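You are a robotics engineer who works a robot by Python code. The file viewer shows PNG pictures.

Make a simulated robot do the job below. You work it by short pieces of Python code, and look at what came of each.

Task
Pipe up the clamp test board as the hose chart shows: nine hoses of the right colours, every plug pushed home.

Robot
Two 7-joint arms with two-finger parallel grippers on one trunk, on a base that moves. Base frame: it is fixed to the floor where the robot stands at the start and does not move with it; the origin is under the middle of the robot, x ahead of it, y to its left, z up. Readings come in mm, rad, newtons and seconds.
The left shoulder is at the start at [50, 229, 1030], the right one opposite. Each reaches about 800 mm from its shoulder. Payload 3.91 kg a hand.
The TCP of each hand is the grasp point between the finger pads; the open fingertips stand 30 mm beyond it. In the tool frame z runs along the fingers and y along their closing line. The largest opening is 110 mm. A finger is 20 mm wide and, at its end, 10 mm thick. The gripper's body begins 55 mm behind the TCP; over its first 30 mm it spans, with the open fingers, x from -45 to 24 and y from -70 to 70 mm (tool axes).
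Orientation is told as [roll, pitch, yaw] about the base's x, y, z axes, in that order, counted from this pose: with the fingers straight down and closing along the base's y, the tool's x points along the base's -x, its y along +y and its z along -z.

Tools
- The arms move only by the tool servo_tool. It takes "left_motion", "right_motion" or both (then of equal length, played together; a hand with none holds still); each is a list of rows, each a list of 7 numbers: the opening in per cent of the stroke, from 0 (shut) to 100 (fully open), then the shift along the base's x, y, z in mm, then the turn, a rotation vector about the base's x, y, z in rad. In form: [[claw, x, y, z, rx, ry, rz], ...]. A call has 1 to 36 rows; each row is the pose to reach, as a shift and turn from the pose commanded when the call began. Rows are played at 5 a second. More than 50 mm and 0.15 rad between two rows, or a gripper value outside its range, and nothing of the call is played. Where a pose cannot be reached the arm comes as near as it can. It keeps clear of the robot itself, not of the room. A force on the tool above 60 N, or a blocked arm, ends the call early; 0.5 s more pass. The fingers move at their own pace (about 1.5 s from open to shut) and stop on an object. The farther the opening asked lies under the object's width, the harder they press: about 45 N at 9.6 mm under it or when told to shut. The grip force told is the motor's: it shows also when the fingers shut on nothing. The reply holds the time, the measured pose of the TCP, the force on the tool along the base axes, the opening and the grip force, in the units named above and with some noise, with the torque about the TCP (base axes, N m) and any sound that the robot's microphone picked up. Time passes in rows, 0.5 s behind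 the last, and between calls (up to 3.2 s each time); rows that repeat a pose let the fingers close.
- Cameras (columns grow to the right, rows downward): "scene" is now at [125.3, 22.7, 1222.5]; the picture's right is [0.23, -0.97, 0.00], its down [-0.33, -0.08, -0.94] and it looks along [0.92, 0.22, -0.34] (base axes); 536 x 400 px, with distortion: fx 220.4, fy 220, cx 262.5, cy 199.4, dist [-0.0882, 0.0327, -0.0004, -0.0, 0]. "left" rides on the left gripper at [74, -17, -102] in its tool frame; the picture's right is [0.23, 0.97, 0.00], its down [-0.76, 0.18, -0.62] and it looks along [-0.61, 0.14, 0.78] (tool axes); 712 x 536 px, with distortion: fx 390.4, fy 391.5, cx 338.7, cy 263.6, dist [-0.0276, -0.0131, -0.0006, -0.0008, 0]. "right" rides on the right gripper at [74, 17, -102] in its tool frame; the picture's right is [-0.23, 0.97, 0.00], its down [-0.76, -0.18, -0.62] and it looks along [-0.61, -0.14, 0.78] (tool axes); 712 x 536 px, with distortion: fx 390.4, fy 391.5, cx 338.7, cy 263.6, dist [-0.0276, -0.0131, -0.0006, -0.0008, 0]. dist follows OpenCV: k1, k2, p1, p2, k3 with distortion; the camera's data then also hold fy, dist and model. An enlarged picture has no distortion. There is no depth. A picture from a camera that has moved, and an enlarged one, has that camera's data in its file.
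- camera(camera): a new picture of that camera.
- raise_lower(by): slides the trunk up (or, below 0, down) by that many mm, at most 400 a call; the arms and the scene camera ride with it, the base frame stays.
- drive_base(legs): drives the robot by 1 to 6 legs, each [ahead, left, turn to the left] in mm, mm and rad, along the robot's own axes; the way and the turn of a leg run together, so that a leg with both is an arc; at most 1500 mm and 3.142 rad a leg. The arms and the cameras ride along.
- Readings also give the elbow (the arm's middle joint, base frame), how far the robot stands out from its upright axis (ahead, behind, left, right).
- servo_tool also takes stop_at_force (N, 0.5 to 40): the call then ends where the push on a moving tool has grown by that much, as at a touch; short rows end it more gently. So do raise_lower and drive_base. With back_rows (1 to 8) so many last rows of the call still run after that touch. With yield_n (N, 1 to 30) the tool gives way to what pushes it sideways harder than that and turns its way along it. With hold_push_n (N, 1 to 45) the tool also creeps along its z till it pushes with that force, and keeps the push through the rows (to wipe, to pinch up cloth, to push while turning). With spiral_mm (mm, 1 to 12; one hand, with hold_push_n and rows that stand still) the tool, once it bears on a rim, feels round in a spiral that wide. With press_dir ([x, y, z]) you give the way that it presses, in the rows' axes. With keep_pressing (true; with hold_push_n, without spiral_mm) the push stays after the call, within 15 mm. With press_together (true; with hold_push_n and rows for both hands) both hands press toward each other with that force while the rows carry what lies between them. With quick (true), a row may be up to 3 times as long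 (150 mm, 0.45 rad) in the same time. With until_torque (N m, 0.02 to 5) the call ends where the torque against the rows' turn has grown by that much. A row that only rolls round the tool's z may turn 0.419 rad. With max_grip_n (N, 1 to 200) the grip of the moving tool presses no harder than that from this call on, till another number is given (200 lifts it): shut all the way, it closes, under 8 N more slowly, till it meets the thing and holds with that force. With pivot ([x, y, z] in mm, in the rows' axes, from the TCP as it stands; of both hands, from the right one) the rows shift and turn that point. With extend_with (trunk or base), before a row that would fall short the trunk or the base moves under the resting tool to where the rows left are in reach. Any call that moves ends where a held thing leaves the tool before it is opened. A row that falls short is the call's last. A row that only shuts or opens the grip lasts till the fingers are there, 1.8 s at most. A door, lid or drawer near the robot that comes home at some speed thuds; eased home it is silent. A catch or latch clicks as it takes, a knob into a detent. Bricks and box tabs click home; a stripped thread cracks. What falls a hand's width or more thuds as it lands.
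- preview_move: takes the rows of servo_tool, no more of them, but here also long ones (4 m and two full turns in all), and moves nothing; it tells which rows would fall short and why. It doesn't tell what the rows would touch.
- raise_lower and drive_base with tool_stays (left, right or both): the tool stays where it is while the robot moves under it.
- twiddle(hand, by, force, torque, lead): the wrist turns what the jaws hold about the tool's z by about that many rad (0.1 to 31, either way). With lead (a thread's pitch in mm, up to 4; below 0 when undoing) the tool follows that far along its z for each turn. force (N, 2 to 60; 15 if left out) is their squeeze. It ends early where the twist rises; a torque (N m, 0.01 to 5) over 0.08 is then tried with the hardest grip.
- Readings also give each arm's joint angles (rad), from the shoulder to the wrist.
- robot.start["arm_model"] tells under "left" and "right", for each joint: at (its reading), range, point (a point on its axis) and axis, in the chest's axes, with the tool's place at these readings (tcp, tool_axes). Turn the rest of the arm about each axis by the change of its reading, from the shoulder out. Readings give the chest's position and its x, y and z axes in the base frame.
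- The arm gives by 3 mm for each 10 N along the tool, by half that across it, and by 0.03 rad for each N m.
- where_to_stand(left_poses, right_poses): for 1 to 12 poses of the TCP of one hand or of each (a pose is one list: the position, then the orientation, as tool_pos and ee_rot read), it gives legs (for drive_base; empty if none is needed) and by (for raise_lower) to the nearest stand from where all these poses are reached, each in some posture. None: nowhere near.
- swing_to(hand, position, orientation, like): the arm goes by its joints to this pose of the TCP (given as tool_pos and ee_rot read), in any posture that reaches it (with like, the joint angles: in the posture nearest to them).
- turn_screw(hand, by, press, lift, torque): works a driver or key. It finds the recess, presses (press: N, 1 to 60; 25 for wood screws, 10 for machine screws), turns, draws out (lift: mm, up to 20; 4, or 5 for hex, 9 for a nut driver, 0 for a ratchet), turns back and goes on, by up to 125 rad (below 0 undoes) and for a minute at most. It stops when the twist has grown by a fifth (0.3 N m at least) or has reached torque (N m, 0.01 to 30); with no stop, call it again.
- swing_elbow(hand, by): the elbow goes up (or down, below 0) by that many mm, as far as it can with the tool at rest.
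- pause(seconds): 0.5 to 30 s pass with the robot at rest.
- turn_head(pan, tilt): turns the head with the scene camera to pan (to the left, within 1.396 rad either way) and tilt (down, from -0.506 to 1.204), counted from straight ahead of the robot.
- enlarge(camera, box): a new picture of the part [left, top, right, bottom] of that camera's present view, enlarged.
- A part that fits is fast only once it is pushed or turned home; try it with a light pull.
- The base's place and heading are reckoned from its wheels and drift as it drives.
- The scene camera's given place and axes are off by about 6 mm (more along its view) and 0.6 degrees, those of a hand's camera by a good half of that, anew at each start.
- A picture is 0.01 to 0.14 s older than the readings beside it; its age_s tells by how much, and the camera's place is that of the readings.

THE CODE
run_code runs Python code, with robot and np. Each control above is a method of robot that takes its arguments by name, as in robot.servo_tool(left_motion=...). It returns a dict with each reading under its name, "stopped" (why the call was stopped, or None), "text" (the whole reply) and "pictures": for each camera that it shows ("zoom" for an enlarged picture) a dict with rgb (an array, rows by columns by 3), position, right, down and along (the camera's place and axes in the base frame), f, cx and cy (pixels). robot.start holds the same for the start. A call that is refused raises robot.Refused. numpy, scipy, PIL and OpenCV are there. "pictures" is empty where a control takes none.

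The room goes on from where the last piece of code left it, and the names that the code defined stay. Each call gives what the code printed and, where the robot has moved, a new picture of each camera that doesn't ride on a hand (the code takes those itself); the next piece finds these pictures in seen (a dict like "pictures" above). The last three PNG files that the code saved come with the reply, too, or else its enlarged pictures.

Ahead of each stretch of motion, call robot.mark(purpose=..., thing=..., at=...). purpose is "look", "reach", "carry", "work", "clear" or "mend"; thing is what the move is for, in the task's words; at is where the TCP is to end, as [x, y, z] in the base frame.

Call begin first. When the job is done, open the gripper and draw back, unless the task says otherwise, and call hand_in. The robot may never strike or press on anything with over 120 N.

Request:
begin()

```text
The code runs in /workdir/runs/start0.
clock: 0.0
left_tool_pos: [354.7, 220.5, 1212.2]
left_ee_rot: [-0.002, -0.001, 0.002]
left_ft_force: [1.1, -0.8, 0.4]
left_ft_torque: [0.01, -0.01, 0.0]
left_gripper_width: 110.1
left_grip_force: 0.0
left_joint angles: [2.723, 0.656, -1.981, 1.461, 2.426, -2.011, 0.813]
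left_elbow: [160.8, 404.6, 1260.8]
right_tool_pos: [411.9, -57.8, 1198.5]
right_ee_rot: [0.001, -0.001, -0.002]
right_ft_force: [-0.1, -0.3, 0.3]
right_ft_torque: [-0.02, 0.0, -0.01]
right_gripper_width: 109.9
right_grip_force: 0.1
right_joint angles: [2.367, 0.23, -1.6, 1.127, -0.892, 2.011, -2.098]
right_elbow: [263.5, -281.1, 1249.1]
trunk travel left (down, up): [-250.0, 253.0]
robot x, y, heading: [-0.1, 1.9, 0.001]
stands out: [459.0, 295.0, 476.0, 343.0]
chest position: [0.2, 0.1, 1029.4]
chest axes: [[1.0, 0.0, 0.0], [0.0, 1.0, 0.0], [0.0, 0.0, 1.0]]
head pan, tilt: [0.232, 0.344]
at 0 s; pictures: scene
```

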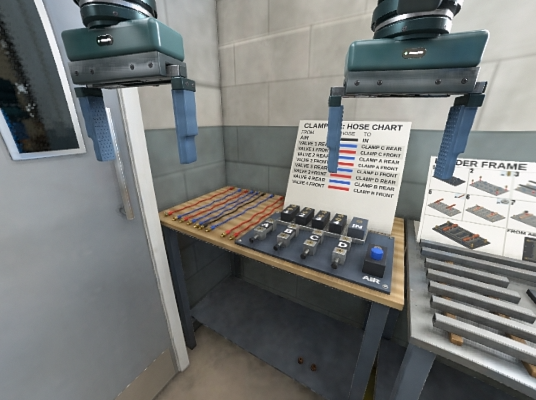

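```python
print(robot.start.keys())
for k,v in robot.start.items():
    if k not in('pictures','text'): print(k,v)
p=robot.start['pictures']['scene']
print({k:v for k,v in p.items() if k!='rgb'})
from PIL import Image
r=robot.enlarge(camera='scene',box=[280,110,420,215])
z=r['pictures']['zoom']; print({k:v for k,v in z.items() if k!='rgb'}, z['rgb'].shape)
Image.fromarray(z['rgb']).save('a.png')
r=robot.enlarge(camera='scene',box=[230,190,410,310])
Image.fromarray(r['pictures']['zoom']['rgb']).save('b.png')
r=robot.enlarge(camera='scene',box=[155,170,295,260])
Image.fromarray(r['pictures']['zoom']['rgb']).save('c.png')
```

```text
dict_keys(['stopped', 'text', 'clock', 'left_tool_pos', 'left_ee_rot', 'left_ft_force', 'left_ft_torque', 'left_gripper_width', 'left_grip_force', 'left_joint angles', 'left_elbow', 'right_tool_pos', 'right_ee_rot', 'right_ft_force', 'right_ft_torque', 'right_gripper_width', 'right_grip_force', 'right_joint angles', 'right_elbow', 'trunk travel left (down, up)', 'robot x, y, heading', 'stands out', 'chest position', 'chest axes', 'head pan, tilt', 'pictures', 'arm_model'])
stopped None
clock 0.0
left_tool_pos [354.7, 220.5, 1212.2]
left_ee_rot [-0.002, -0.001, 0.002]
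left_ft_force [1.1, -0.8, 0.4]
left_ft_torque [0.01, -0.01, 0.0]
left_gripper_width 110.1
left_grip_force 0.0
left_joint angles [2.723, 0.656, -1.981, 1.461, 2.426, -2.011, 0.813]
left_elbow [160.8, 404.6, 1260.8]
right_tool_pos [411.9, -57.8, 1198.5]
right_ee_rot [0.001, -0.001, -0.002]
right_ft_force [-0.1, -0.3, 0.3]
right_ft_torque [-0.02, 0.0, -0.01]
right_gripper_width 109.9
right_grip_force 0.1
right_joint angles [2.367, 0.23, -1.6, 1.127, -0.892, 2.011, -2.098]
right_elbow [263.5, -281.1, 1249.1]
trunk travel left (down, up) [-250.0, 253.0]
robot x, y, heading [-0.1, 1.9, 0.001]
stands out [459.0, 295.0, 476.0, 343.0]
chest position [0.2, 0.1, 1029.4]
chest axes [[1.0, 0.0, 0.0], [0.0, 1.0, 0.0], [0.0, 0.0, 1.0]]
head pan, tilt [0.232, 0.344]
arm_model {'left': {'at': [2.72324, 0.65572, -1.98077, 1.46067, 2.42601, -2.0101, 0.8128], 'range': [[-1.15192, 2.96706], [-0.40143, 2.56563], [-2.56563, 2.56563], [0.03491, 2.51327], [-2.86234, 2.86234], [-2.00713, 2.00713], [-3.00197, 3.00197]], 'point': [[50.0, 164.6, 0.0], [50.0, 229.0, 0.0], [79.9, 285.7, 67.4], [161.6, 403.5, 231.5], [226.6, 354.3, 286.1], [353.7, 220.5, 373.1], [353.7, 220.4, 318.1]], 'axis': [[0.0, -1.0, 0.0], [-0.9138, 0.0, 0.4063], [-0.322, -0.6097, -0.7242], [0.7393, 0.316, -0.5947], [-0.6232, 0.6555, -0.4265], [-0.7253, -0.6884, 0.0017], [0.0003, 0.0021, 1.0]], 'slides': [False, False, False, False, False, False, False], 'tcp': [353.7, 220.1, 183.1], 'tool_axes': [[-1.0, -0.0014, 0.0003], [-0.0014, 1.0, -0.0021], [-0.0003, -0.0021, -1.0]]}, 'right': {'at': [2.36667, 0.23003, -1.60082, 1.12783, -0.89204, 2.00992, -2.09719], 'range': [[-1.15192, 2.96706], [-0.40143, 2.56563], [-2.56563, 2.56563], [0.03491, 2.51327], [-2.86234, 2.86234], [-2.00713, 2.00713], [-3.00197, 3.00197]], 'point': [[50.0, -164.6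, 0.0], [50.0, -229.0, 0.0], [113.4, -250.2, 64.7], [264.8, -280.2, 218.5], [319.3, -217.6, 270.8], [412.2, -58.2, 357.7], [412.2, -58.1, 302.7]], 'axis': [[0.0, -1.0, 0.0], [0.7145, 0.0, -0.6997], [0.6813, -0.228, 0.6956], [-0.7093, 0.0293, 0.7043], [0.4554, 0.7816, 0.4262], [-0.8641, 0.5033, 0.0002], [0.0004, 0.0011, -1.0]], 'slides': [False, False, False, False, False, False, False], 'tcp': [412.3, -58.0, 167.7], 'tool_axes': [[-1.0, 0.001, -0.0004], [0.001, 1.0, 0.0011], [0.0004, 0.0011, -1.0]]}}
{'position': array([ 125.3,   22.7, 1222.5]), 'right': array([ 0.2303, -0.9731,  0.    ]), 'down': array([-0.328 , -0.0776, -0.9415]), 'along': array([ 0.9162,  0.2168, -0.3371]), 'f': 220.4, 'cx': 262.5, 'cy': 199.4, 'fy': 220.0, 'dist': array([-0.0882,  0.0327, -0.0004, -0.    ,  0.    ]), 'model': 'radial', 'age_s': 0.071}
{'position': array([ 125.3,   22.7, 1222.5]), 'right': array([ 0.2303, -0.9731,  0.    ]), 'down': array([-0.328 , -0.0776, -0.9415]), 'along': array([ 0.9162,  0.2168, -0.3371]), 'f': 790.6, 'cx': -60.1, 'cy': 336.9, 'age_s': 0.071} (396, 536, 3)
at 0 s; pictures: a.png, b.png, c.png
```

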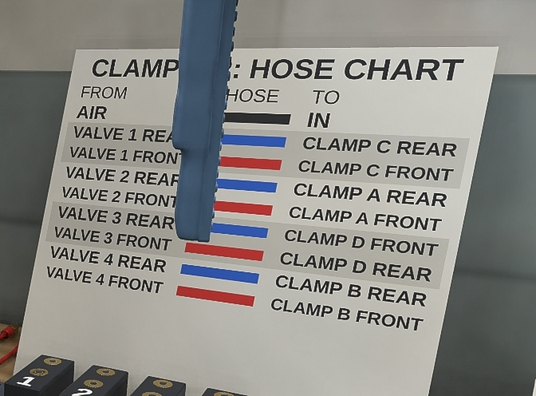

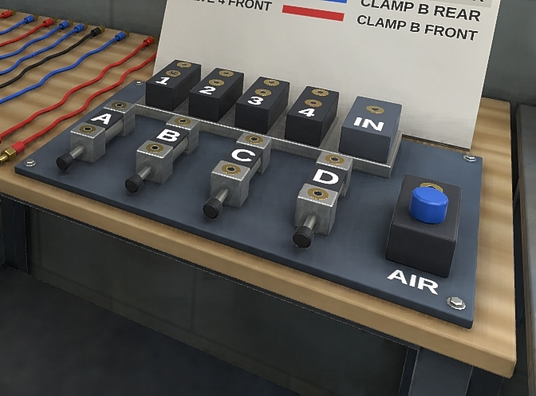

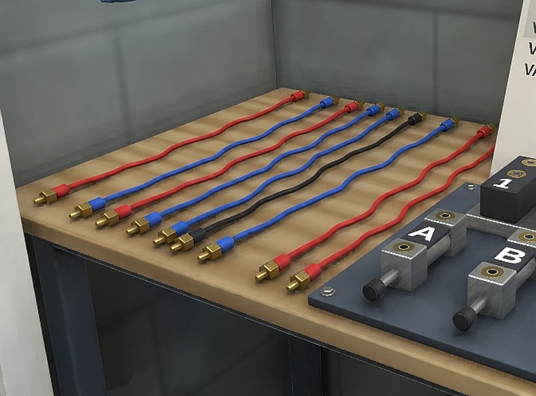

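```python
import cv2, json
P={}
def cam(name,fn=None):
    r=robot.camera(camera=name)
    p=r['pictures'][name]
    if fn: Image.fromarray(p['rgb']).save(fn)
    return p
P['l0']=cam('left','a.png'); P['r0']=cam('right','b.png'); P['s0']=cam('scene')
for k in P: print({a:v for a,v in P[k].items() if a!='rgb'})
Image.fromarray(P['s0']['rgb']).resize((1340,1000),Image.LANCZOS).save('c.png')
```

```text
{'position': array([ 281. ,  202.9, 1315.9]), 'right': array([-0.2291,  0.9734, -0.0017]), 'down': array([0.7627, 0.1806, 0.6211]), 'along': array([ 0.6049,  0.1411, -0.7837]), 'f': 390.4, 'cx': 338.7, 'cy': 263.6, 'fy': 391.5, 'dist': array([-0.0276, -0.0131, -0.0006, -0.0008,  0.    ]), 'model': 'radial', 'age_s': 0.077}
{'position': array([ 338.6,  -39.9, 1300. ]), 'right': array([0.2275, 0.9738, 0.0011]), 'down': array([ 0.7612, -0.1785,  0.6234]), 'along': array([ 0.6073, -0.141 , -0.7819]), 'f': 390.4, 'cx': 338.7, 'cy': 263.6, 'fy': 391.5, 'dist': array([-0.0276, -0.0131, -0.0006, -0.0008,  0.    ]), 'model': 'radial', 'age_s': 0.065}
{'position': array([ 125.3,   22.7, 1222.5]), 'right': array([ 0.2303, -0.9731,  0.    ]), 'down': array([-0.328 , -0.0776, -0.9415]), 'along': array([ 0.9162,  0.2168, -0.3371]), 'f': 220.4, 'cx': 262.5, 'cy': 199.4, 'fy': 220.0, 'dist': array([-0.0882,  0.0327, -0.0004, -0.    ,  0.    ]), 'model': 'radial', 'age_s': 0.071}
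at 0 s; pictures: a.png, b.png, c.png
```

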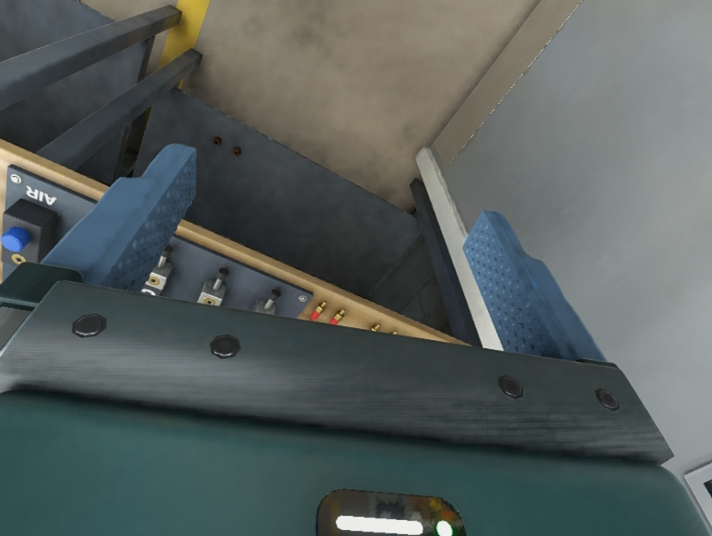

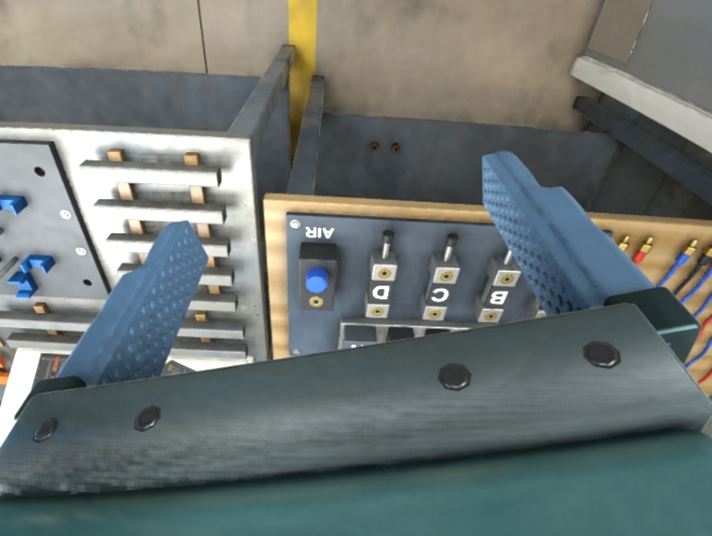

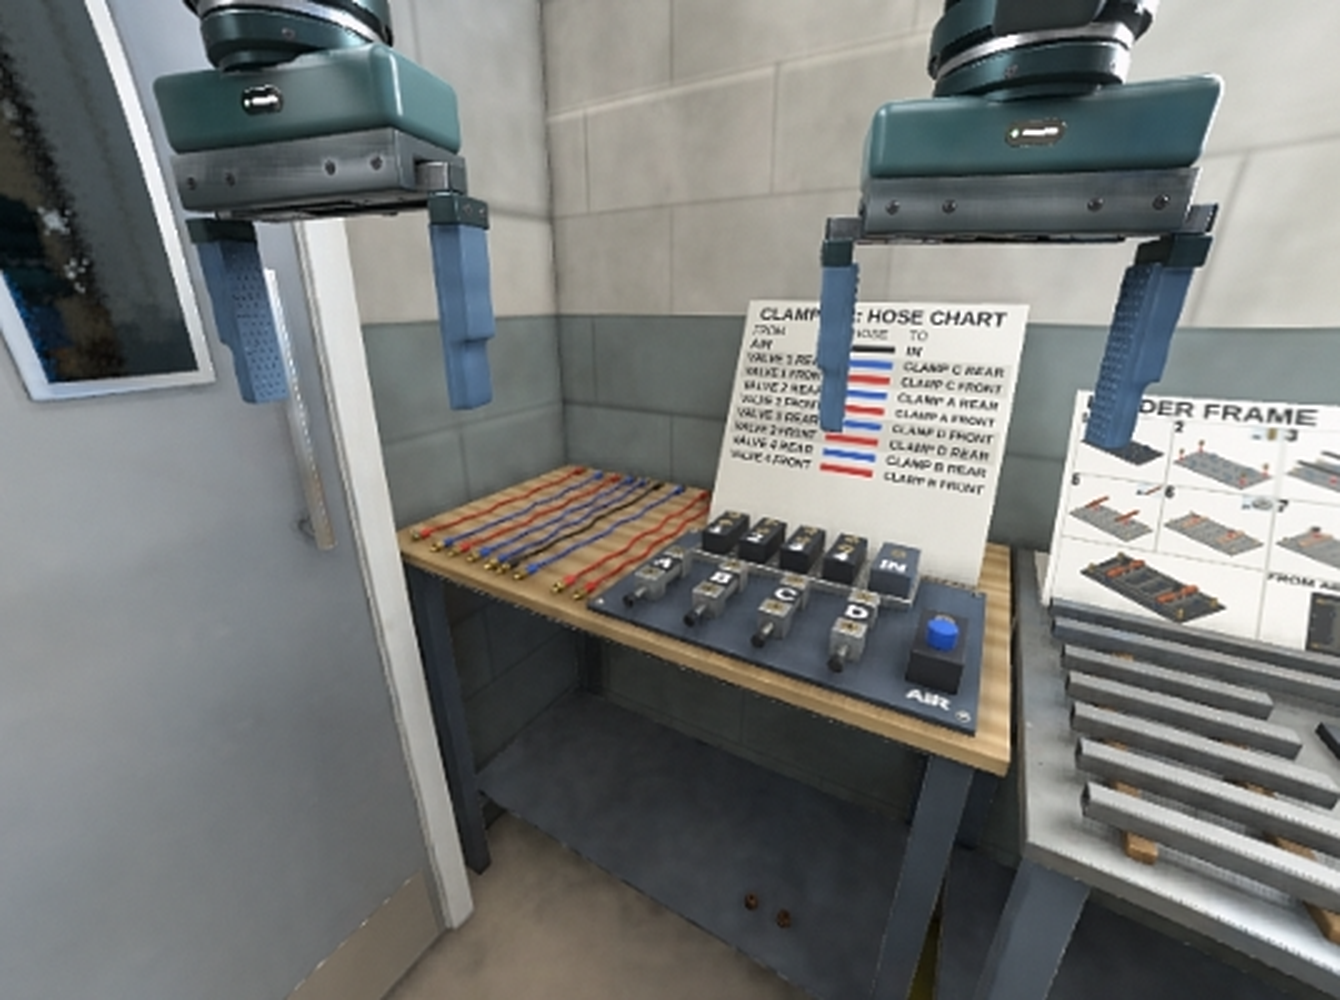

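```python
def K_of(p):
    return np.array([[p['f'],0,p['cx']],[0,p.get('fy',p['f']),p['cy']],[0,0,1.]])
def ray(p,u,v):
    if 'dist' in p:
        x,y=cv2.undistortPointsIter(np.array([[[u,v]]],float),K_of(p),np.array(p['dist'],float),None,None,(3,100,1e-9))[0,0]
    else:
        x,y=(u-p['cx'])/p['f'],(v-p['cy'])/p.get('fy',p['f'])
    d=x*np.array(p['right'])+y*np.array(p['down'])+np.array(p['along'])
    return np.array(p['position'],float),d/np.linalg.norm(d)
def proj(p,X):
    X=np.atleast_2d(np.array(X,float))-p['position']
    c=np.stack([X@p['right'],X@p['down'],X@p['along']],1)
    uv=cv2.projectPoints(c,np.zeros(3),np.zeros(3),K_of(p),np.array(p.get('dist',np.zeros(5)),float))[0][:,0]
    return uv if len(uv)>1 else uv[0]
def tri(*obs):
    A=np.zeros((3,3));b=np.zeros(3);rs=[ray(*o) for o in obs]
    for o,d in rs:
        M=np.eye(3)-np.outer(d,d);A+=M;b+=M@o
    X=np.linalg.solve(A,b)
    return X,[round(float(np.linalg.norm(np.cross(X-o,d))),1) for o,d in rs]
def onz(p,u,v,z):
    o,d=ray(p,u,v); return o+d*(z-o[2])/d[2]
def zoom(name,box,fn=None):
    p=robot.enlarge(camera=name,box=[float(b) for b in box])['pictures']['zoom']
    if fn: Image.fromarray(p['rgb']).save(fn)
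    return p
np.set_printoptions(precision=1,suppress=True,linewidth=160)
P['rz']=zoom('right',[255,180,525,380],'a.png')
P['sz']=zoom('scene',[295,205,410,315],'b.png')
P['sz2']=zoom('scene',[225,195,325,280],'c.png')
```

```text
at 0 s; pictures: a.png, b.png, c.png
```

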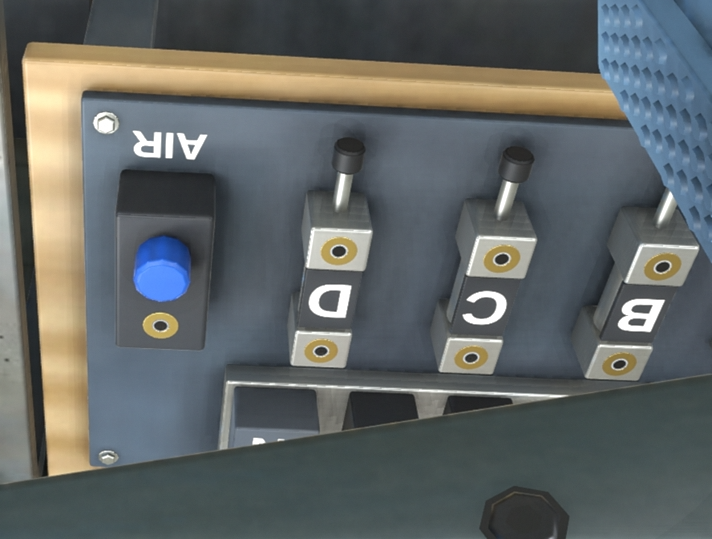

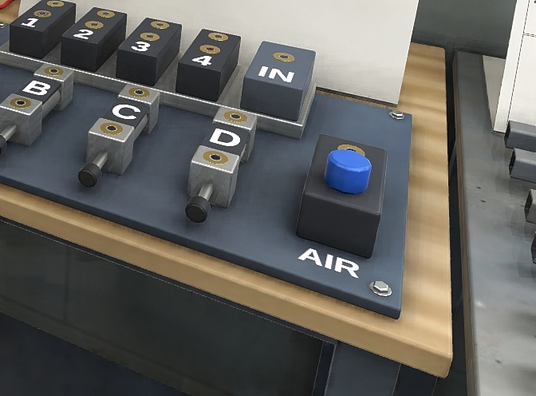

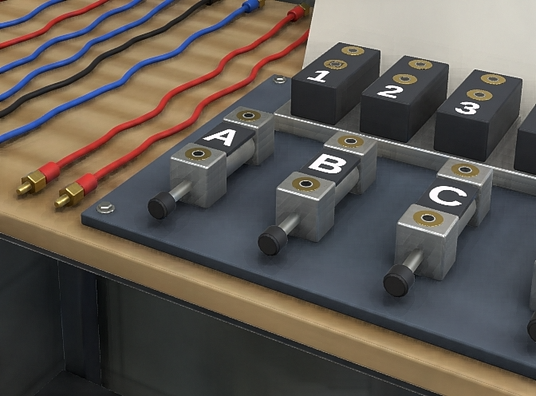

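```python
rz,sz,sz2=P['rz'],P['sz'],P['sz2']
for n,a,b in [('DF',(339,250),(216,157)),('DR',(321,350),(235,117)),('CF',(502,259),(112,128)),('CR',(471,358),(140,93)),('BF',(663,266),(19,103)),('BR',(619,364),(54,71)),
  ('bolt',(105,121),(381,286)),('bolt2',(107,456),(397,114)),('benchcorner',(24,58),(451,360)),('boardcorner',(83,98),(401,307))]:
    print(n,tri((rz,*a),(sz,*b)))
```

```text
DF (array([692.2, -62.7, 881. ]), [6.2, 6.2])
DR (array([764.9, -85.2, 880.7]), [6.7, 6.7])
CF (array([715.8,  21.4, 883.6]), [6.1, 6.1])
CR (array([786.6,  -1.6, 884.2]), [7.2, 7.2])
BF (array([739.6, 105.7, 884.6]), [5.4, 5.4])
BR (array([806.4,  81.2, 888.5]), [6.5, 6.5])
bolt (array([ 609. , -170.3,  843. ]), [5.4, 5.4])
bolt2 (array([ 867.1, -251. ,  848.1]), [8.3, 8.3])
benchcorner (array([ 575.5, -207.4,  818.8]), [5.5, 5.5])
boardcorner (array([ 594.4, -178.7,  839.8]), [6.0, 6.0])
at 0 s; pictures: none, as the robot has not moved
```

```python
s0=P['s0']
def S(u,v): return ((u+.5)/2.5-.5,(v+.5)/2.5-.5)
th=np.radians(-16.5); U=np.array([np.cos(th),np.sin(th),0]); V=np.array([-np.sin(th),np.cos(th),0])
def uv(X): return np.array([X@U,X@V,X[2]])
for n,pt,z in [('bench FR',(1008,762),820),('bench FL',(397,534),820),('bench BL',(570,464),820),('bench BR',(1010,545),820),('door frame foot',(472,912),0),('door foot',(290,998),0),('door foot2',(440,935),0),('leg',(480,872),0),('board FL',(588,603),838),('board FR',(976,728),838),('board BR',(986,592),838),('next bench',(1026,840),820),('chart br',(980,584),820)]:
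    X=onz(s0,*S(*pt),z); print(n,X,uv(X))
P['sz3']=zoom('scene',[155,170,295,260])
for pt in [(45,197),(83,209),(108,217),(140,226),(165,236),(183,242),(211,252),(268,271),(301,280),(303,94),(330,102),(360,106),(380,109),(400,113),(422,118),(451,123),(490,130)]:
    X=onz(P['sz3'],*pt,828); print(pt,X,uv(X))
for n,pt in [('AF',(198,153)),('AR',(248,115)),('BF',(306,183)),('BR',(351,141)),('CF',(428,218)),('CR',(465,170))]:
    X=onz(sz2,*pt,882); print(n,X,uv(X))
for n,pt in [('1F',(336,64)),('1R',(352,50)),('2F',(405,79)),('2R',(420,64)),('3F',(479,95)),('3R',(492,79))]:
    X=onz(sz2,*pt,900); print(n,X,uv(X))
P['sz4']=zoom('scene',[160,200,250,250],'a.png')
P['sz5']=zoom('scene',[215,175,295,215],'b.png')
P['lz']=zoom('left',[280,280,420,350],'c.png')
```

```text
bench FR [ 576.  -212.1  820. ] [612.5 -39.8 820. ]
bench FL [918.8 710.6 820. ] [679.1 942.2 820. ]
bench BL [1436.1  569.5  820. ] [1215.2  953.9  820. ]
bench BR [1126.6 -395.5  820. ] [1192.5  -59.2  820. ]
door frame foot [777.7 587.5   0. ] [578.8 784.2   0. ]
door foot [553.5 838.5   0. ] [292.5 961.1   0. ]
door foot2 [718.7 627.4   0. ] [510.9 805.7   0. ]
leg [864.3 617.5   0. ] [653.4 837.5   0. ]
board FL [740.6 264.7 838. ] [635.  464.2 838. ]
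board FR [ 596.6 -185.4  838. ] [624.7  -8.3 838. ]
board BR [ 893.4 -281.3  838. ] [936.5 -16.  838. ]
next bench [ 489.8 -198.   820. ] [525.9 -50.7 820. ]
chart br [ 954.8 -294.3  820. ] [999.1 -11.  820. ]
(45, 197) [894.1 650.9 828. ] [672.4 878.1 828. ]
(83, 209) [874.5 587.1 828. ] [671.7 811.3 828. ]
(108, 217) [862.  547.2 828. ] [671.1 769.5 828. ]
(140, 226) [849.6 500.2 828. ] [672.5 720.9 828. ]
(165, 236) [833.8 461.4 828. ] [668.4 679.2 828. ]
(183, 242) [825.5 436.  828. ] [667.7 652.5 828. ]
(211, 252) [811.7 397.3 828. ] [665.4 611.5 828. ]
(268, 271) [788.  325.1 828. ] [663.2 535.5 828. ]
(301, 280) [778.8 287.5 828. ] [665.1 496.9 828. ]
(303, 94) [1363.1  503.6  828. ] [1163.9  870.   828. ]
(330, 102) [1330.8  445.5  828. ] [1149.5  805.1  828. ]
(360, 106) [1321.5  392.3  828. ] [1155.6  751.5  828. ]
(380, 109) [1313.7  357.3  828. ] [1158.1  715.7  828. ]
(400, 113) [1301.3  321.8  828. ] [1156.3  678.1  828. ]
(422, 118) [1285.2  283.3  828. ] [1151.8  636.6  828. ]
(451, 123) [1272.  236.  828.] [1152.6  587.6  828. ]
(490, 130) [1253.9  174.8  828. ] [1152.6  523.8  828. ]
AF [767.3 183.2 882. ] [683.6 393.6 882. ]
AR [839.9 160.3 882. ] [759.8 392.2 882. ]
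BF [740.8  99.7 882. ] [682. 306. 882.]
BR [812.7  76.  882. ] [757.7 303.7 882. ]
CF [713.   16.2 882. ] [679.  218.1 882. ]
CR [785.5  -7.3 882. ] [755.2 216.1 882. ]
1F [918.9 100.2 900. ] [852.6 357.1 900. ]
1R [954.6  90.3 900. ] [889.7 357.7 900. ]
2F [899.4  41.6 900. ] [850.6 295.4 900. ]
2R [935.3  31.  900. ] [888.  295.3 900. ]
3F [880.3 -16.7 900. ] [848.8 234.  900. ]
3R [915.8 -27.5 900. ] [885.9 233.7 900. ]
at 0 s; pictures: a.png, b.png, c.png
```

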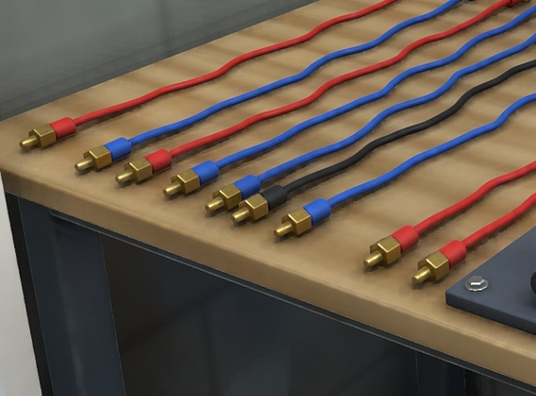

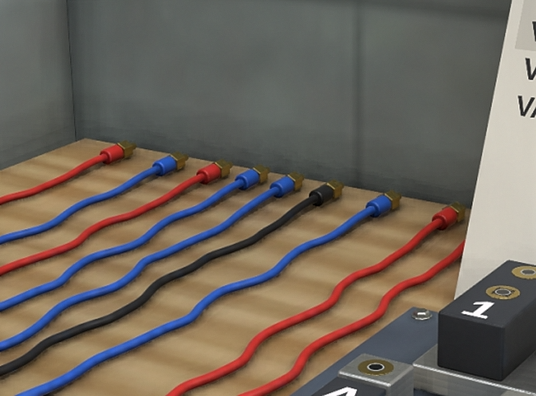

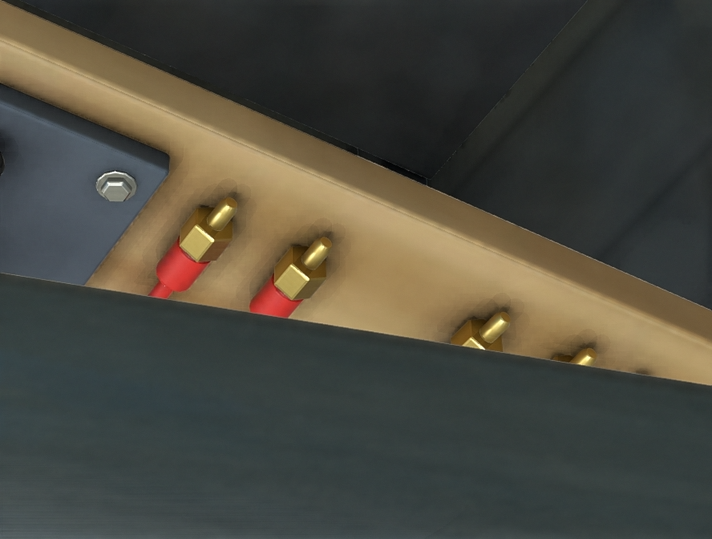

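```python
l0,r0,lz=P['l0'],P['r0'],P['lz']
print('plug1',tri((lz,205,235),(P['sz4'],437,266)))
print('plug2',tri((lz,300,272),(P['sz4'],388,248)))
print('boltFL',tri((lz,116,185),(sz2,106,207)))
for z in (810,820,830):
    a=onz(r0,264,201,z);b=onz(r0,700,228,z);c=onz(l0,0,148,z);d=onz(l0,455,343,z)
    print(z,a,b,c,d,np.degrees(np.arctan2((b-a)[0],(b-a)[1])),np.degrees(np.arctan2((d-c)[0],(d-c)[1])))
print('door frame foot',onz(l0,418,155,0),onz(l0,428,147,0),onz(r0,573,68,0), 'door foot',onz(l0,545,0,0),onz(r0,600,0,0))
print('frame up',onz(l0,476,345,0),onz(l0,476,345,800))
print('leg',onz(l0,413,183,0),onz(r0,575,100,0),onz(r0,318,75,0))
from scipy.spatial.transform import Rotation as Rot
R0=np.diag([-1.,1,-1])
def R_of(rpy): return Rot.from_euler('xyz',rpy).as_matrix()@R0
def rpy_of(R): return Rot.from_matrix(R@R0.T).as_euler('xyz')
for uu in (1000,1100,1150,1200,1250):
  for vv in (500,870):
    X=U*uu+V*vv+np.array([0,0,845])
    r=robot.where_to_stand(left_poses=[[*map(float,X),0,-0.785,float(th)]])
    print(uu,vv,r['text'])
```

```text
plug1 (array([750. , 277.5, 843.6]), [3.3, 3.3])
plug2 (array([756.1, 311.3, 847.8]), [3.8, 3.8])
boltFL (array([728.3, 244.4, 849.1]), [2.6, 2.6])
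810 [ 584.1 -206.   810. ] [779.3 435.3 810. ] [ 581.9 -206.9  810. ] [813.2 563.9 810. ] 16.925012681067827 16.703526440147492
820 [ 579.1 -202.6  820. ] [770.3 425.6 820. ] [ 575.9 -198.8  820. ] [802.7 556.8 820. ] 16.925012681067823 16.703526440147492
830 [ 574.1 -199.2  830. ] [761.3 415.9 830. ] [ 570.  -190.7  830. ] [792.1 549.7 830. ] 16.92501268106783 16.703526440147492
door frame foot [756.7 600.8  -0. ] [720.9 624.6   0. ] [761.9 609.2   0. ] door foot [228.2 794.7   0. ] [587.1 668.5   0. ]
frame up [1655.4 1255.4    0. ] [819.8 615.5 800. ]
leg [863.6 620.7   0. ] [864.6 627.    0. ] [ 609.8 -167.3    0. ]
1000 500 legs: [[375.0, 75.0, 0.0], [0.0, 0.0, -0.262]]
by: 0.0
1000 870 legs: [[450.0, 300.0, 0.0], [0.0, 0.0, -0.524]]
by: 0.0
1100 500 legs: [[375.0, 75.0, 0.0], [0.0, 0.0, -1.047]]
by: 0.0
1100 870 legs: [[450.0, 375.0, 0.0], [0.0, 0.0, -1.047]]
by: 0.0
1150 500 legs: [[450.0, 300.0, 0.0], [0.0, 0.0, -1.047]]
by: 0.0
1150 870 legs: [[450.0, 375.0, 0.0], [0.0, 0.0, -1.047]]
by: 0.0
1200 500 legs: [[450.0, 300.0, 0.0], [0.0, 0.0, -1.571]]
by: 0.0
1200 870 legs: None
by: None
1250 500 legs: [[450.0, 300.0, 0.0], [0.0, 0.0, -1.571]]
by: 0.0
1250 870 legs: None
by: None
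at 0 s; pictures: scene
```

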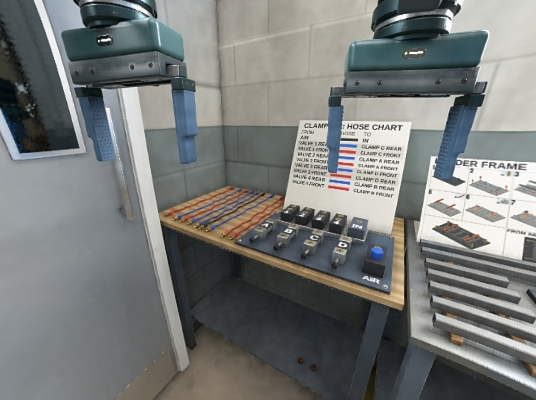

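```python
from scipy.optimize import least_squares
th=np.radians(-16.8); U=np.array([np.cos(th),np.sin(th),0]); V=np.array([-np.sin(th),np.cos(th),0]); Z=np.array([0,0,1.])
def W(u,v,z): return U*u+V*v+Z*z
AM=robot.start['arm_model']
def rodr(a,t):
    K=np.array([[0,-a[2],a[1]],[a[2],0,-a[0]],[-a[1],a[0],0]]);return np.eye(3)+np.sin(t)*K+(1-np.cos(t))*K@K
MD={h:dict(at=np.array(m['at']),pt=np.array(m['point']),ax=np.array([np.array(a)/np.linalg.norm(a) for a in m['axis']]),tcp=np.array(m['tcp']),R=np.array(m['tool_axes']).T,rng=np.array(m['range'])) for h,m in AM.items()}
def fk(h,q):
    m=MD[h];R=np.eye(3);t=np.zeros(3);pts=[];axs=[]
    for i in range(7):
        pts.append(R@m['pt'][i]+t);axs.append(R@m['ax'][i])
        Ri=rodr(m['ax'][i],q[i]-m['at'][i]);t=t+R@(m['pt'][i]-Ri@m['pt'][i]);R=R@Ri
    return R@m['tcp']+t,R@m['R'],np.array(pts),np.array(axs)
def ik(h,p,R,q0,it=60,mg=0.03):
    q=np.array(q0,float);rg=MD[h]['rng']
    for k in range(it):
        pp,RR,pts,axs=fk(h,q)
        e=np.r_[(p-pp)/300,Rot.from_matrix(R@RR.T).as_rotvec()]
        if np.linalg.norm(e)<1e-3: break
        J=np.vstack([np.cross(axs,pp-pts).T/300,axs.T])
        for _ in range(3):
            dq=J.T@np.linalg.solve(J@J.T+1e-3*np.eye(6),e)
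            bad=((q<=rg[:,0]+mg+1e-6)&(dq<0))|((q>=rg[:,1]-mg-1e-6)&(dq>0))
            if not bad.any(): break
            J[:,bad]=0
        dq*=min(1,0.4/max(1e-9,np.abs(dq).max()))
        q=np.clip(q+dq,rg[:,0]+mg,rg[:,1]-mg)
    return q,np.linalg.norm(e)
def Rz(a): return rodr(Z,a)
def Rtool(yaw,pitch):  # yaw from bench u; pitch>0: fingers point toward robot, <0: away
    return Rz(th+yaw)@rodr(np.array([0,1.,0]),pitch)@R0
print(Rtool(0,.785)[:,2],Rtool(0,-.785)[:,2])
rng=np.random.default_rng(0)
def sols(h,stand,X,R,n=14):
    u,v,hd,zc=stand; Rb=Rz(th+hd); c=W(u,v,zc)
    p=Rb.T@(X-c);Rr=Rb.T@R;out=[]
    sh=MD[h]['pt'][1]
    if np.linalg.norm(p-190*Rr[:,2]-sh)>612: return out
    for i in range(n):
        q0=MD[h]['at']+rng.normal(size=7)*0.5*(i>0)
        q,e=ik(h,p,Rr,np.clip(q0,MD[h]['rng'][:,0],MD[h]['rng'][:,1]))
        if e<2e-3: out.append((q,uv(Rb@fk(h,q)[2][3]+c)))
    return out
np.set_printoptions(precision=2)
for stand in [(300,330,0,1200),(320,330,0,1130),(320,380,-0.3,1200)]:
    print(stand)
    for nm,g,R in [('near480',W(655,480,845),Rtool(0,.785)),('near650',W(655,650,845),Rtool(0,.785)),('near847',W(655,847,845),Rtool(0,.785)),('V1R',W(880,350,930),Rtool(0,-.785)),('V4R',W(880,170,930),Rtool(0,-.785)),('AF',W(680,390,905),Rtool(0,-.785)),('DF',W(680,130,905),Rtool(0,-.785)),('far',W(1000,600,845),Rtool(np.pi+.4,.785)),('far2',W(1110,600,845),Rtool(np.pi,.785))]:
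        s=sols('left',stand,g-22*R[:,2],R,8)
        print(' ',nm,len(s),*(s[0] if s else ()))
```

```text
[-0.7  0.2 -0.7] [ 0.7 -0.2 -0.7]
(300, 330, 0, 1200)
  near480 8 [ 1.57  0.34 -2.31  1.33  2.38 -1.44  0.65] [ 646.96  649.24 1187.07]
  near650 8 [ 1.62  0.67 -2.4   1.32  2.22 -1.53  0.36] [ 601.38  741.46 1196.73]
  near847 8 [ 1.51  0.81 -2.47  0.81  2.13 -1.67 -0.19] [ 571.41  774.86 1170.4 ]
  V1R 8 [ 1.92  0.   -2.43  1.62  0.91 -0.85  2.07] [ 646.77  547.36 1291.04]
  V4R 8 [ 1.59 -0.37 -2.08  0.98  1.02 -1.08  1.68] [ 632.67  430.28 1195.3 ]
  AF 8 [ 1.9  -0.02 -2.44  2.3   0.65 -1.35  2.63] [ 647.73  541.23 1286.81]
  DF 0
  far 6 [ 1.53  0.34 -2.35  1.02  0.93 -0.69 -1.39] [ 646.36  648.73 1175.21]
  far2 0
(320, 330, 0, 1130)
  near480 8 [ 1.75  0.43 -2.29  1.56  2.43 -1.46  0.75] [ 655.66  674.54 1169.29]
  near650 8 [ 1.82  0.8  -2.41  1.55  2.21 -1.61  0.47] [ 593.18  771.13 1171.07]
  near847 8 [ 1.79  0.97 -2.52  1.12  2.03 -1.76 -0.07] [ 553.01  808.76 1154.93]
  V1R 8 [ 2.13  0.03 -2.39  1.76  1.07 -0.85  2.02] [ 641.21  554.83 1281.41]
  V4R 8 [ 1.87 -0.37 -2.13  1.16  1.26 -1.08  1.74] [ 643.53  430.75 1202.32]
  AF 8 [ 2.22 -0.06 -2.33  2.45  0.87 -1.23  2.69] [ 623.31  525.62 1306.67]
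  DF 0
  far 7 [ 1.71  0.47 -2.3   1.3   0.93 -0.83 -1.41] [ 652.76  684.8  1156.75]
  far2 3 [ 1.45  0.22 -2.18  0.38  1.98 -0.46 -2.93] [ 672.53  610.97 1082.35]
(320, 380, -0.3, 1200)
  near480 8 [ 1.64  0.67 -2.38  1.69  2.36 -1.2   0.84] [ 729.95  682.69 1204.2 ]
  near650 8 [ 1.73  1.12 -2.49  1.72  2.11 -1.39  0.6 ] [ 655.88  802.75 1207.02]
  near847 8 [ 1.77  1.43 -2.54  1.37  1.9  -1.61  0.1 ] [ 580.28  858.75 1194.71]
  V1R 8 [ 1.95  0.24 -2.45  1.87  0.86 -1.07  2.27] [ 728.58  556.14 1298.94]
  V4R 8 [ 1.89 -0.35 -2.52  1.23  1.41 -0.93  2.05] [ 666.29  390.06 1274.79]
  AF 8 [ 1.93 -0.1  -2.47  2.39  0.86 -1.46  2.97] [ 702.49  455.14 1292.62]
  DF 8 [ 1.46 -0.37 -1.96  1.44  0.87 -1.68  2.22] [ 664.17  377.44 1161.06]
  far 7 [ 1.66  0.74 -2.44  1.49  0.69 -0.91 -1.05] [ 722.01  703.73 1206.2 ]
  far2 4 [ 1.55  0.62 -2.48  0.93  1.08 -0.28 -1.74] [ 733.29  669.81 1179.65]
at 0 s; pictures: none, as the robot has not moved
```

```python
import itertools,time
def best(h,stand,g,R,n=6):
    s=sols(h,stand,g-22*R[:,2],R,n)
    if not s: return None
    return min(e[1] for q,e in s), np.mean([e[1] for q,e in s])
t=time.time()
tests=[('n480',W(655,480,845),Rtool(0,.785)),('n740',W(655,740,845),Rtool(0,.785)),('n847',W(655,847,845),Rtool(-.2,.785)),('V1R',W(880,350,930),Rtool(0,-.785)),('V4R',W(880,170,930),Rtool(-.3,-.785)),('AF',W(680,390,905),Rtool(0,-.785)),('CF',W(680,217,905),Rtool(-.3,-.785)),('DF',W(680,130,905),Rtool(-.5,-.785)),('AIR',W(750,35,915),Rtool(-.9,-.785)),('far',W(1000,600,845),Rtool(np.pi+.4,.785)),('far2',W(1110,500,845),Rtool(np.pi,.785))]
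for stand in itertools.product((310,),(200,270,340),(0,-.25),(1100,1200)):
    o=[]
    for nm,g,R in tests:
        b=best('left',stand,g,R,4); o.append(f"{nm}:{'--' if b is None else int(b[1])}")
    print(stand,*o)
print(time.time()-t)
```

```text
(310, 200, 0, 1100) n480:618 n740:678 n847:664 V1R:599 V4R:455 AF:-- CF:479 DF:388 AIR:414 far:608 far2:--
(310, 200, 0, 1200) n480:592 n740:650 n847:-- V1R:569 V4R:447 AF:-- CF:456 DF:378 AIR:416 far:586 far2:--
(310, 200, -0.25, 1100) n480:653 n740:695 n847:689 V1R:610 V4R:456 AF:-- CF:-- DF:364 AIR:397 far:640 far2:522
(310, 200, -0.25, 1200) n480:622 n740:670 n847:650 V1R:594 V4R:434 AF:-- CF:386 DF:318 AIR:389 far:547 far2:479
(310, 270, 0, 1100) n480:664 n740:744 n847:749 V1R:539 V4R:446 AF:-- CF:442 DF:384 AIR:406 far:646 far2:523
(310, 270, 0, 1200) n480:627 n740:723 n847:725 V1R:551 V4R:423 AF:629 CF:409 DF:400 AIR:401 far:618 far2:--
(310, 270, -0.25, 1100) n480:687 n740:769 n847:770 V1R:601 V4R:440 AF:-- CF:404 DF:384 AIR:399 far:680 far2:561
(310, 270, -0.25, 1200) n480:651 n740:742 n847:742 V1R:601 V4R:468 AF:-- CF:397 DF:336 AIR:383 far:661 far2:550
(310, 340, 0, 1100) n480:686 n740:803 n847:818 V1R:572 V4R:455 AF:515 CF:444 DF:444 AIR:438 far:688 far2:--
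(310, 340, 0, 1200) n480:652 n740:792 n847:794 V1R:551 V4R:446 AF:540 CF:442 DF:451 AIR:438 far:663 far2:--
(310, 340, -0.25, 1100) n480:694 n740:832 n847:838 V1R:593 V4R:454 AF:-- CF:416 DF:392 AIR:381 far:708 far2:627
(310, 340, -0.25, 1200) n480:662 n740:805 n847:815 V1R:606 V4R:445 AF:501 CF:376 DF:381 AIR:392 far:685 far2:585
4.207786798477173
at 0 s; pictures: none, as the robot has not moved
```

```python
tests2=tests[:6]+[('BF',W(680,305,905),Rtool(0,-.785)),('BFy',W(680,305,905),Rtool(-.4,-.785)),('AFy',W(680,390,905),Rtool(.4,-.785))]+tests[6:]+[('far3',W(900,600,845),Rtool(np.pi+.8,.785))]
for stand in itertools.product((230,270,300),(220,290),(0,-.25),(1130,1200,1270)):
    o=[]
    for nm,g,R in tests2:
        b=best('left',stand,g,R,4); o.append(f"{nm}:{'--' if b is None else int(b[1])}")
    print(stand,*o)
```

```text
(230, 220, 0, 1130) n480:582 n740:-- n847:-- V1R:538 V4R:429 AF:631 BF:496 BFy:621 AFy:564 CF:485 DF:425 AIR:383 far:532 far2:-- far3:583
(230, 220, 0, 1200) n480:560 n740:-- n847:-- V1R:531 V4R:429 AF:605 BF:524 BFy:625 AFy:535 CF:504 DF:440 AIR:394 far:-- far2:-- far3:559
(230, 220, 0, 1270) n480:521 n740:-- n847:-- V1R:521 V4R:393 AF:630 BF:505 BFy:603 AFy:522 CF:486 DF:419 AIR:368 far:-- far2:-- far3:518
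(230, 220, -0.25, 1130) n480:605 n740:655 n847:-- V1R:575 V4R:461 AF:-- BF:530 BFy:-- AFy:587 CF:472 DF:401 AIR:400 far:585 far2:-- far3:612
(230, 220, -0.25, 1200) n480:578 n740:622 n847:-- V1R:560 V4R:426 AF:639 BF:537 BFy:604 AFy:547 CF:471 DF:391 AIR:410 far:488 far2:-- far3:598
(230, 220, -0.25, 1270) n480:556 n740:-- n847:-- V1R:542 V4R:415 AF:613 BF:502 BFy:606 AFy:536 CF:444 DF:422 AIR:402 far:479 far2:-- far3:559
(230, 290, 0, 1130) n480:621 n740:692 n847:-- V1R:546 V4R:446 AF:633 BF:491 BFy:600 AFy:529 CF:459 DF:439 AIR:395 far:581 far2:-- far3:608
(230, 290, 0, 1200) n480:580 n740:661 n847:-- V1R:558 V4R:422 AF:575 BF:459 BFy:576 AFy:526 CF:440 DF:395 AIR:396 far:-- far2:-- far3:587
(230, 290, 0, 1270) n480:554 n740:-- n847:-- V1R:525 V4R:407 AF:594 BF:486 BFy:563 AFy:520 CF:452 DF:445 AIR:393 far:-- far2:-- far3:568
(230, 290, -0.25, 1130) n480:637 n740:732 n847:723 V1R:588 V4R:455 AF:600 BF:516 BFy:601 AFy:531 CF:453 DF:386 AIR:396 far:641 far2:-- far3:642
(230, 290, -0.25, 1200) n480:621 n740:700 n847:696 V1R:569 V4R:449 AF:607 BF:462 BFy:595 AFy:516 CF:451 DF:405 AIR:395 far:597 far2:-- far3:621
(230, 290, -0.25, 1270) n480:583 n740:663 n847:-- V1R:536 V4R:423 AF:615 BF:489 BFy:591 AFy:512 CF:451 DF:419 AIR:391 far:563 far2:-- far3:603
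(270, 220, 0, 1130) n480:604 n740:661 n847:-- V1R:562 V4R:428 AF:-- BF:519 BFy:603 AFy:552 CF:485 DF:420 AIR:399 far:521 far2:-- far3:621
(270, 220, 0, 1200) n480:579 n740:634 n847:-- V1R:556 V4R:401 AF:630 BF:510 BFy:620 AFy:544 CF:433 DF:370 AIR:402 far:522 far2:-- far3:552
(270, 220, 0, 1270) n480:559 n740:-- n847:-- V1R:540 V4R:406 AF:613 BF:503 BFy:618 AFy:538 CF:472 DF:389 AIR:375 far:-- far2:-- far3:510
(270, 220, -0.25, 1130) n480:630 n740:689 n847:679 V1R:588 V4R:449 AF:-- BF:-- BFy:-- AFy:-- CF:436 DF:381 AIR:404 far:621 far2:505 far3:642
(270, 220, -0.25, 1200) n480:603 n740:663 n847:626 V1R:574 V4R:428 AF:-- BF:480 BFy:-- AFy:529 CF:466 DF:372 AIR:376 far:589 far2:-- far3:616
(270, 220, -0.25, 1270) n480:576 n740:624 n847:-- V1R:583 V4R:441 AF:611 BF:500 BFy:583 AFy:528 CF:449 DF:390 AIR:392 far:565 far2:-- far3:584
(270, 290, 0, 1130) n480:627 n740:732 n847:732 V1R:573 V4R:451 AF:595 BF:487 BFy:578 AFy:496 CF:418 DF:393 AIR:394 far:633 far2:-- far3:630
(270, 290, 0, 1200) n480:613 n740:708 n847:707 V1R:553 V4R:436 AF:596 BF:451 BFy:553 AFy:517 CF:421 DF:395 AIR:392 far:558 far2:-- far3:621
(270, 290, 0, 1270) n480:595 n740:672 n847:-- V1R:550 V4R:430 AF:612 BF:465 BFy:546 AFy:491 CF:446 DF:423 AIR:396 far:556 far2:-- far3:591
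(270, 290, -0.25, 1130) n480:652 n740:758 n847:761 V1R:579 V4R:469 AF:-- BF:431 BFy:-- AFy:488 CF:427 DF:368 AIR:383 far:656 far2:549 far3:673
(270, 290, -0.25, 1200) n480:648 n740:735 n847:737 V1R:575 V4R:428 AF:596 BF:450 BFy:546 AFy:477 CF:421 DF:366 AIR:383 far:635 far2:-- far3:639
(270, 290, -0.25, 1270) n480:610 n740:700 n847:695 V1R:566 V4R:440 AF:575 BF:448 BFy:538 AFy:482 CF:418 DF:383 AIR:406 far:601 far2:-- far3:610
(300, 220, 0, 1130) n480:621 n740:690 n847:673 V1R:580 V4R:415 AF:-- BF:533 BFy:-- AFy:484 CF:452 DF:403 AIR:400 far:607 far2:-- far3:636
(300, 220, 0, 1200) n480:598 n740:666 n847:-- V1R:563 V4R:430 AF:622 BF:444 BFy:603 AFy:506 CF:401 DF:397 AIR:394 far:591 far2:-- far3:616
(300, 220, 0, 1270) n480:583 n740:622 n847:-- V1R:558 V4R:432 AF:632 BF:499 BFy:589 AFy:512 CF:486 DF:403 AIR:388 far:553 far2:-- far3:579
(300, 220, -0.25, 1130) n480:645 n740:708 n847:701 V1R:591 V4R:454 AF:-- BF:-- BFy:-- AFy:-- CF:-- DF:351 AIR:391 far:557 far2:540 far3:656
(300, 220, -0.25, 1200) n480:636 n740:683 n847:673 V1R:585 V4R:420 AF:-- BF:-- BFy:-- AFy:-- CF:440 DF:372 AIR:395 far:621 far2:516 far3:631
(300, 220, -0.25, 1270) n480:591 n740:659 n847:-- V1R:577 V4R:439 AF:611 BF:483 BFy:577 AFy:518 CF:394 DF:322 AIR:379 far:581 far2:-- far3:614
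(300, 290, 0, 1130) n480:647 n740:748 n847:757 V1R:564 V4R:450 AF:-- BF:472 BFy:583 AFy:505 CF:468 DF:398 AIR:391 far:650 far2:-- far3:646
(300, 290, 0, 1200) n480:646 n740:733 n847:748 V1R:550 V4R:435 AF:570 BF:459 BFy:573 AFy:496 CF:426 DF:412 AIR:398 far:622 far2:-- far3:662
(300, 290, 0, 1270) n480:610 n740:707 n847:693 V1R:546 V4R:420 AF:579 BF:490 BFy:554 AFy:494 CF:427 DF:393 AIR:392 far:590 far2:-- far3:607
(300, 290, -0.25, 1130) n480:682 n740:777 n847:781 V1R:592 V4R:468 AF:-- BF:407 BFy:-- AFy:-- CF:390 DF:341 AIR:394 far:681 far2:577 far3:679
(300, 290, -0.25, 1200) n480:649 n740:752 n847:759 V1R:587 V4R:438 AF:-- BF:398 BFy:558 AFy:474 CF:348 DF:342 AIR:393 far:651 far2:498 far3:654
(300, 290, -0.25, 1270) n480:625 n740:730 n847:720 V1R:578 V4R:411 AF:590 BF:433 BFy:544 AFy:506 CF:383 DF:370 AIR:359 far:529 far2:-- far3:626
at 0 s; pictures: none, as the robot has not moved
```

```python
def onv(p,u,v,vv):
    o,d=ray(p,u,v); return uv(o+d*(vv-o@V)/(d@V))
for vv in (750,780,810):
    print(vv,[onv(s0,*S(*pt),vv) for pt in [(325,548),(270,272),(305,528),(345,220),(472,912),(300,225)]])
print([uv(onz(l0,*pt,0)) for pt in [(418,155),(428,147),(545,0)]],[uv(onz(r0,*pt,0)) for pt in [(573,68),(578,56),(600,0)]])
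P['dz']=zoom('scene',[60,90,220,240],'a.png')
P['dz2']=zoom('scene',[60,260,240,400],'b.png')
```

```text
750 [array([444.89, 750.  , 927.83]), array([ 447.52,  750.  , 1263.83]), array([426.09, 750.  , 962.8 ]), array([ 546.88,  750.  , 1326.78]), array([551.14, 750.  ,  62.39]), array([ 490.44,  750.  , 1315.94])]
780 [array([459.26, 780.  , 915.06]), array([ 462.  ,  780.  , 1265.63]), array([439.65, 780.  , 951.55]), array([ 565.67,  780.  , 1331.3 ]), array([570.12, 780.  ,  12.1 ]), array([ 506.79,  780.  , 1320.  ])]
810 [array([473.63, 810.  , 902.28]), array([ 476.49,  810.  , 1267.42]), array([453.2 , 810.  , 940.29]), array([ 584.46,  810.  , 1335.82]), array([589.1 , 810.  , -38.19]), array([ 523.13,  810.  , 1324.05])]
[array([550.77, 793.87,  -0.  ]), array([509.6 , 806.33,   0.  ]), array([-11.18, 826.74,   0.  ])] [array([553.27, 803.39,   0.  ]), array([518.65, 805.02,   0.  ]), array([368.79, 809.63,   0.  ])]
at 0 s; pictures: a.png, b.png
```

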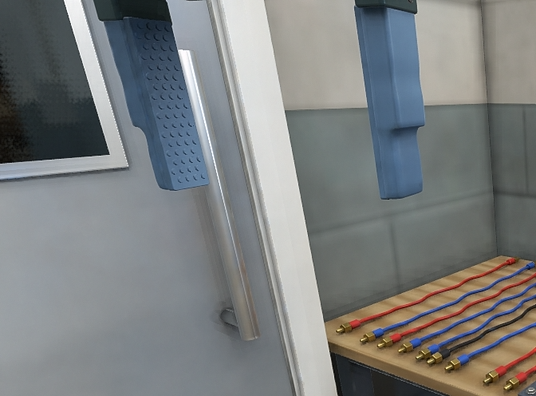

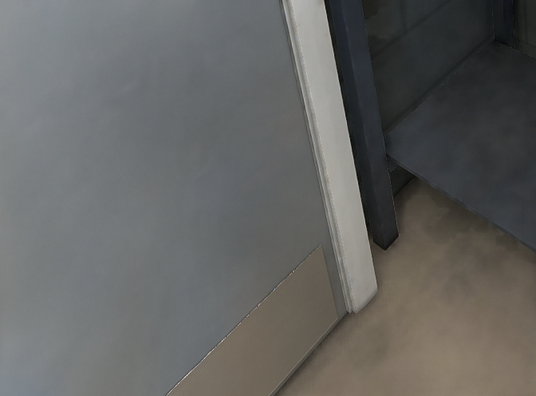

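```python
P['fz']=zoom('scene',[60,80,210,190],'a.png')
P['fz2']=zoom('scene',[400,85,510,195],'b.png')
P['fz3']=zoom('left',[20,120,260,300],'c.png')
st=robot.start
def Tof(r,h): return np.array(r[h+'_tool_pos'],float),R_of(r[h+'_ee_rot'])
def on_tool_y(p,u,v,T,y):
    o,d=ray(p,u,v);o=T[1].T@(o-T[0]);d=T[1].T@d
    return o+d*(y-o[1])/d[1]
```

```text
at 0 s; pictures: a.png, b.png, c.png
```

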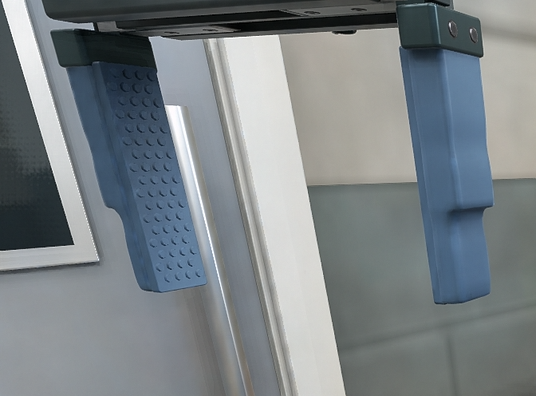

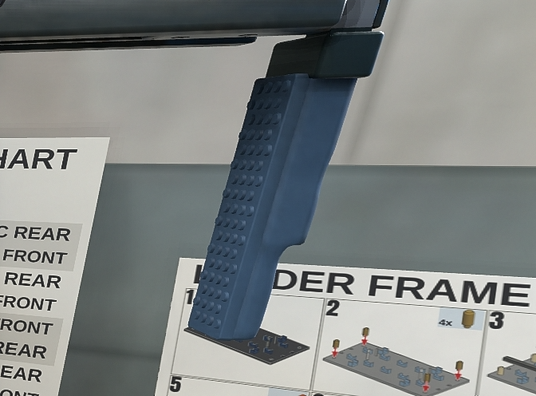

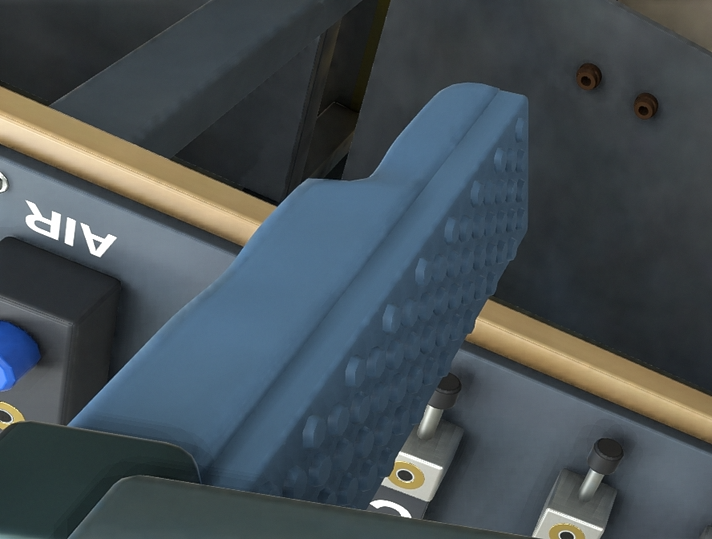

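```python
TL=Tof(st,'left');TR=Tof(st,'right')
print('left cam',[on_tool_y(P['fz3'],*pt,TL,-55) for pt in [(527,97),(526,232),(470,330),(250,490)]])
print('scene L',[on_tool_y(P['fz'],*pt,TL,55) for pt in [(160,292),(206,283),(103,64),(157,67)]])
print('scene R',[on_tool_y(P['fz2'],*pt,TR,-55) for pt in [(189,328),(222,339),(256,79),(293,77)]])
def on_tool_x(p,u,v,T,x):
    o,d=ray(p,u,v);o=T[1].T@(o-T[0]);d=T[1].T@d
    return o+d*(x-o[0])/d[0]
print([on_tool_x(P['fz3'],*pt,TL,9) for pt in [(527,97),(455,84),(372,178),(310,180),(230,275),(75,425)]])
print([on_tool_x(P['fz2'],*pt,TR,9) for pt in [(222,339),(256,338),(283,247),(303,244),(322,180),(356,80),(293,77)]])
```

```text
left cam [array([  9.65, -55.  ,  30.32]), array([ -9.6 , -55.  ,  30.18]), array([-10.18, -55.  ,   7.12]), array([  8.11, -55.  , -41.51])]
scene L [array([19.96, 55.  , 33.45]), array([ 0.73, 55.  , 33.16]), array([ 19.42,  55.  , -40.59]), array([  0.07,  55.  , -41.79])]
scene R [array([ 13.56, -55.  ,  31.6 ]), array([ 32.25, -55.  ,  30.61]), array([ 11.99, -55.  , -41.83]), array([ 29.14, -55.  , -41.09])]
[array([  9.  , -55.38,  31.69]), array([  9.  , -63.91,  31.03]), array([  9.  , -63.83,   4.86]), array([  9.  , -68.87,   2.03]), array([  9.  , -67.89, -16.66]), array([  9.  , -68.48, -38.63])]
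[array([  9.  , -67.33,  35.62]), array([  9.  , -76.55,  34.74]), array([  9.  , -76.14,   5.88]), array([  9.  , -81.07,   4.82]), array([  9.  , -80.66, -13.98]), array([  9.  , -81.11, -41.35]), array([  9.  , -65.55, -42.41])]
at 0 s; pictures: none, as the robot has not moved
```

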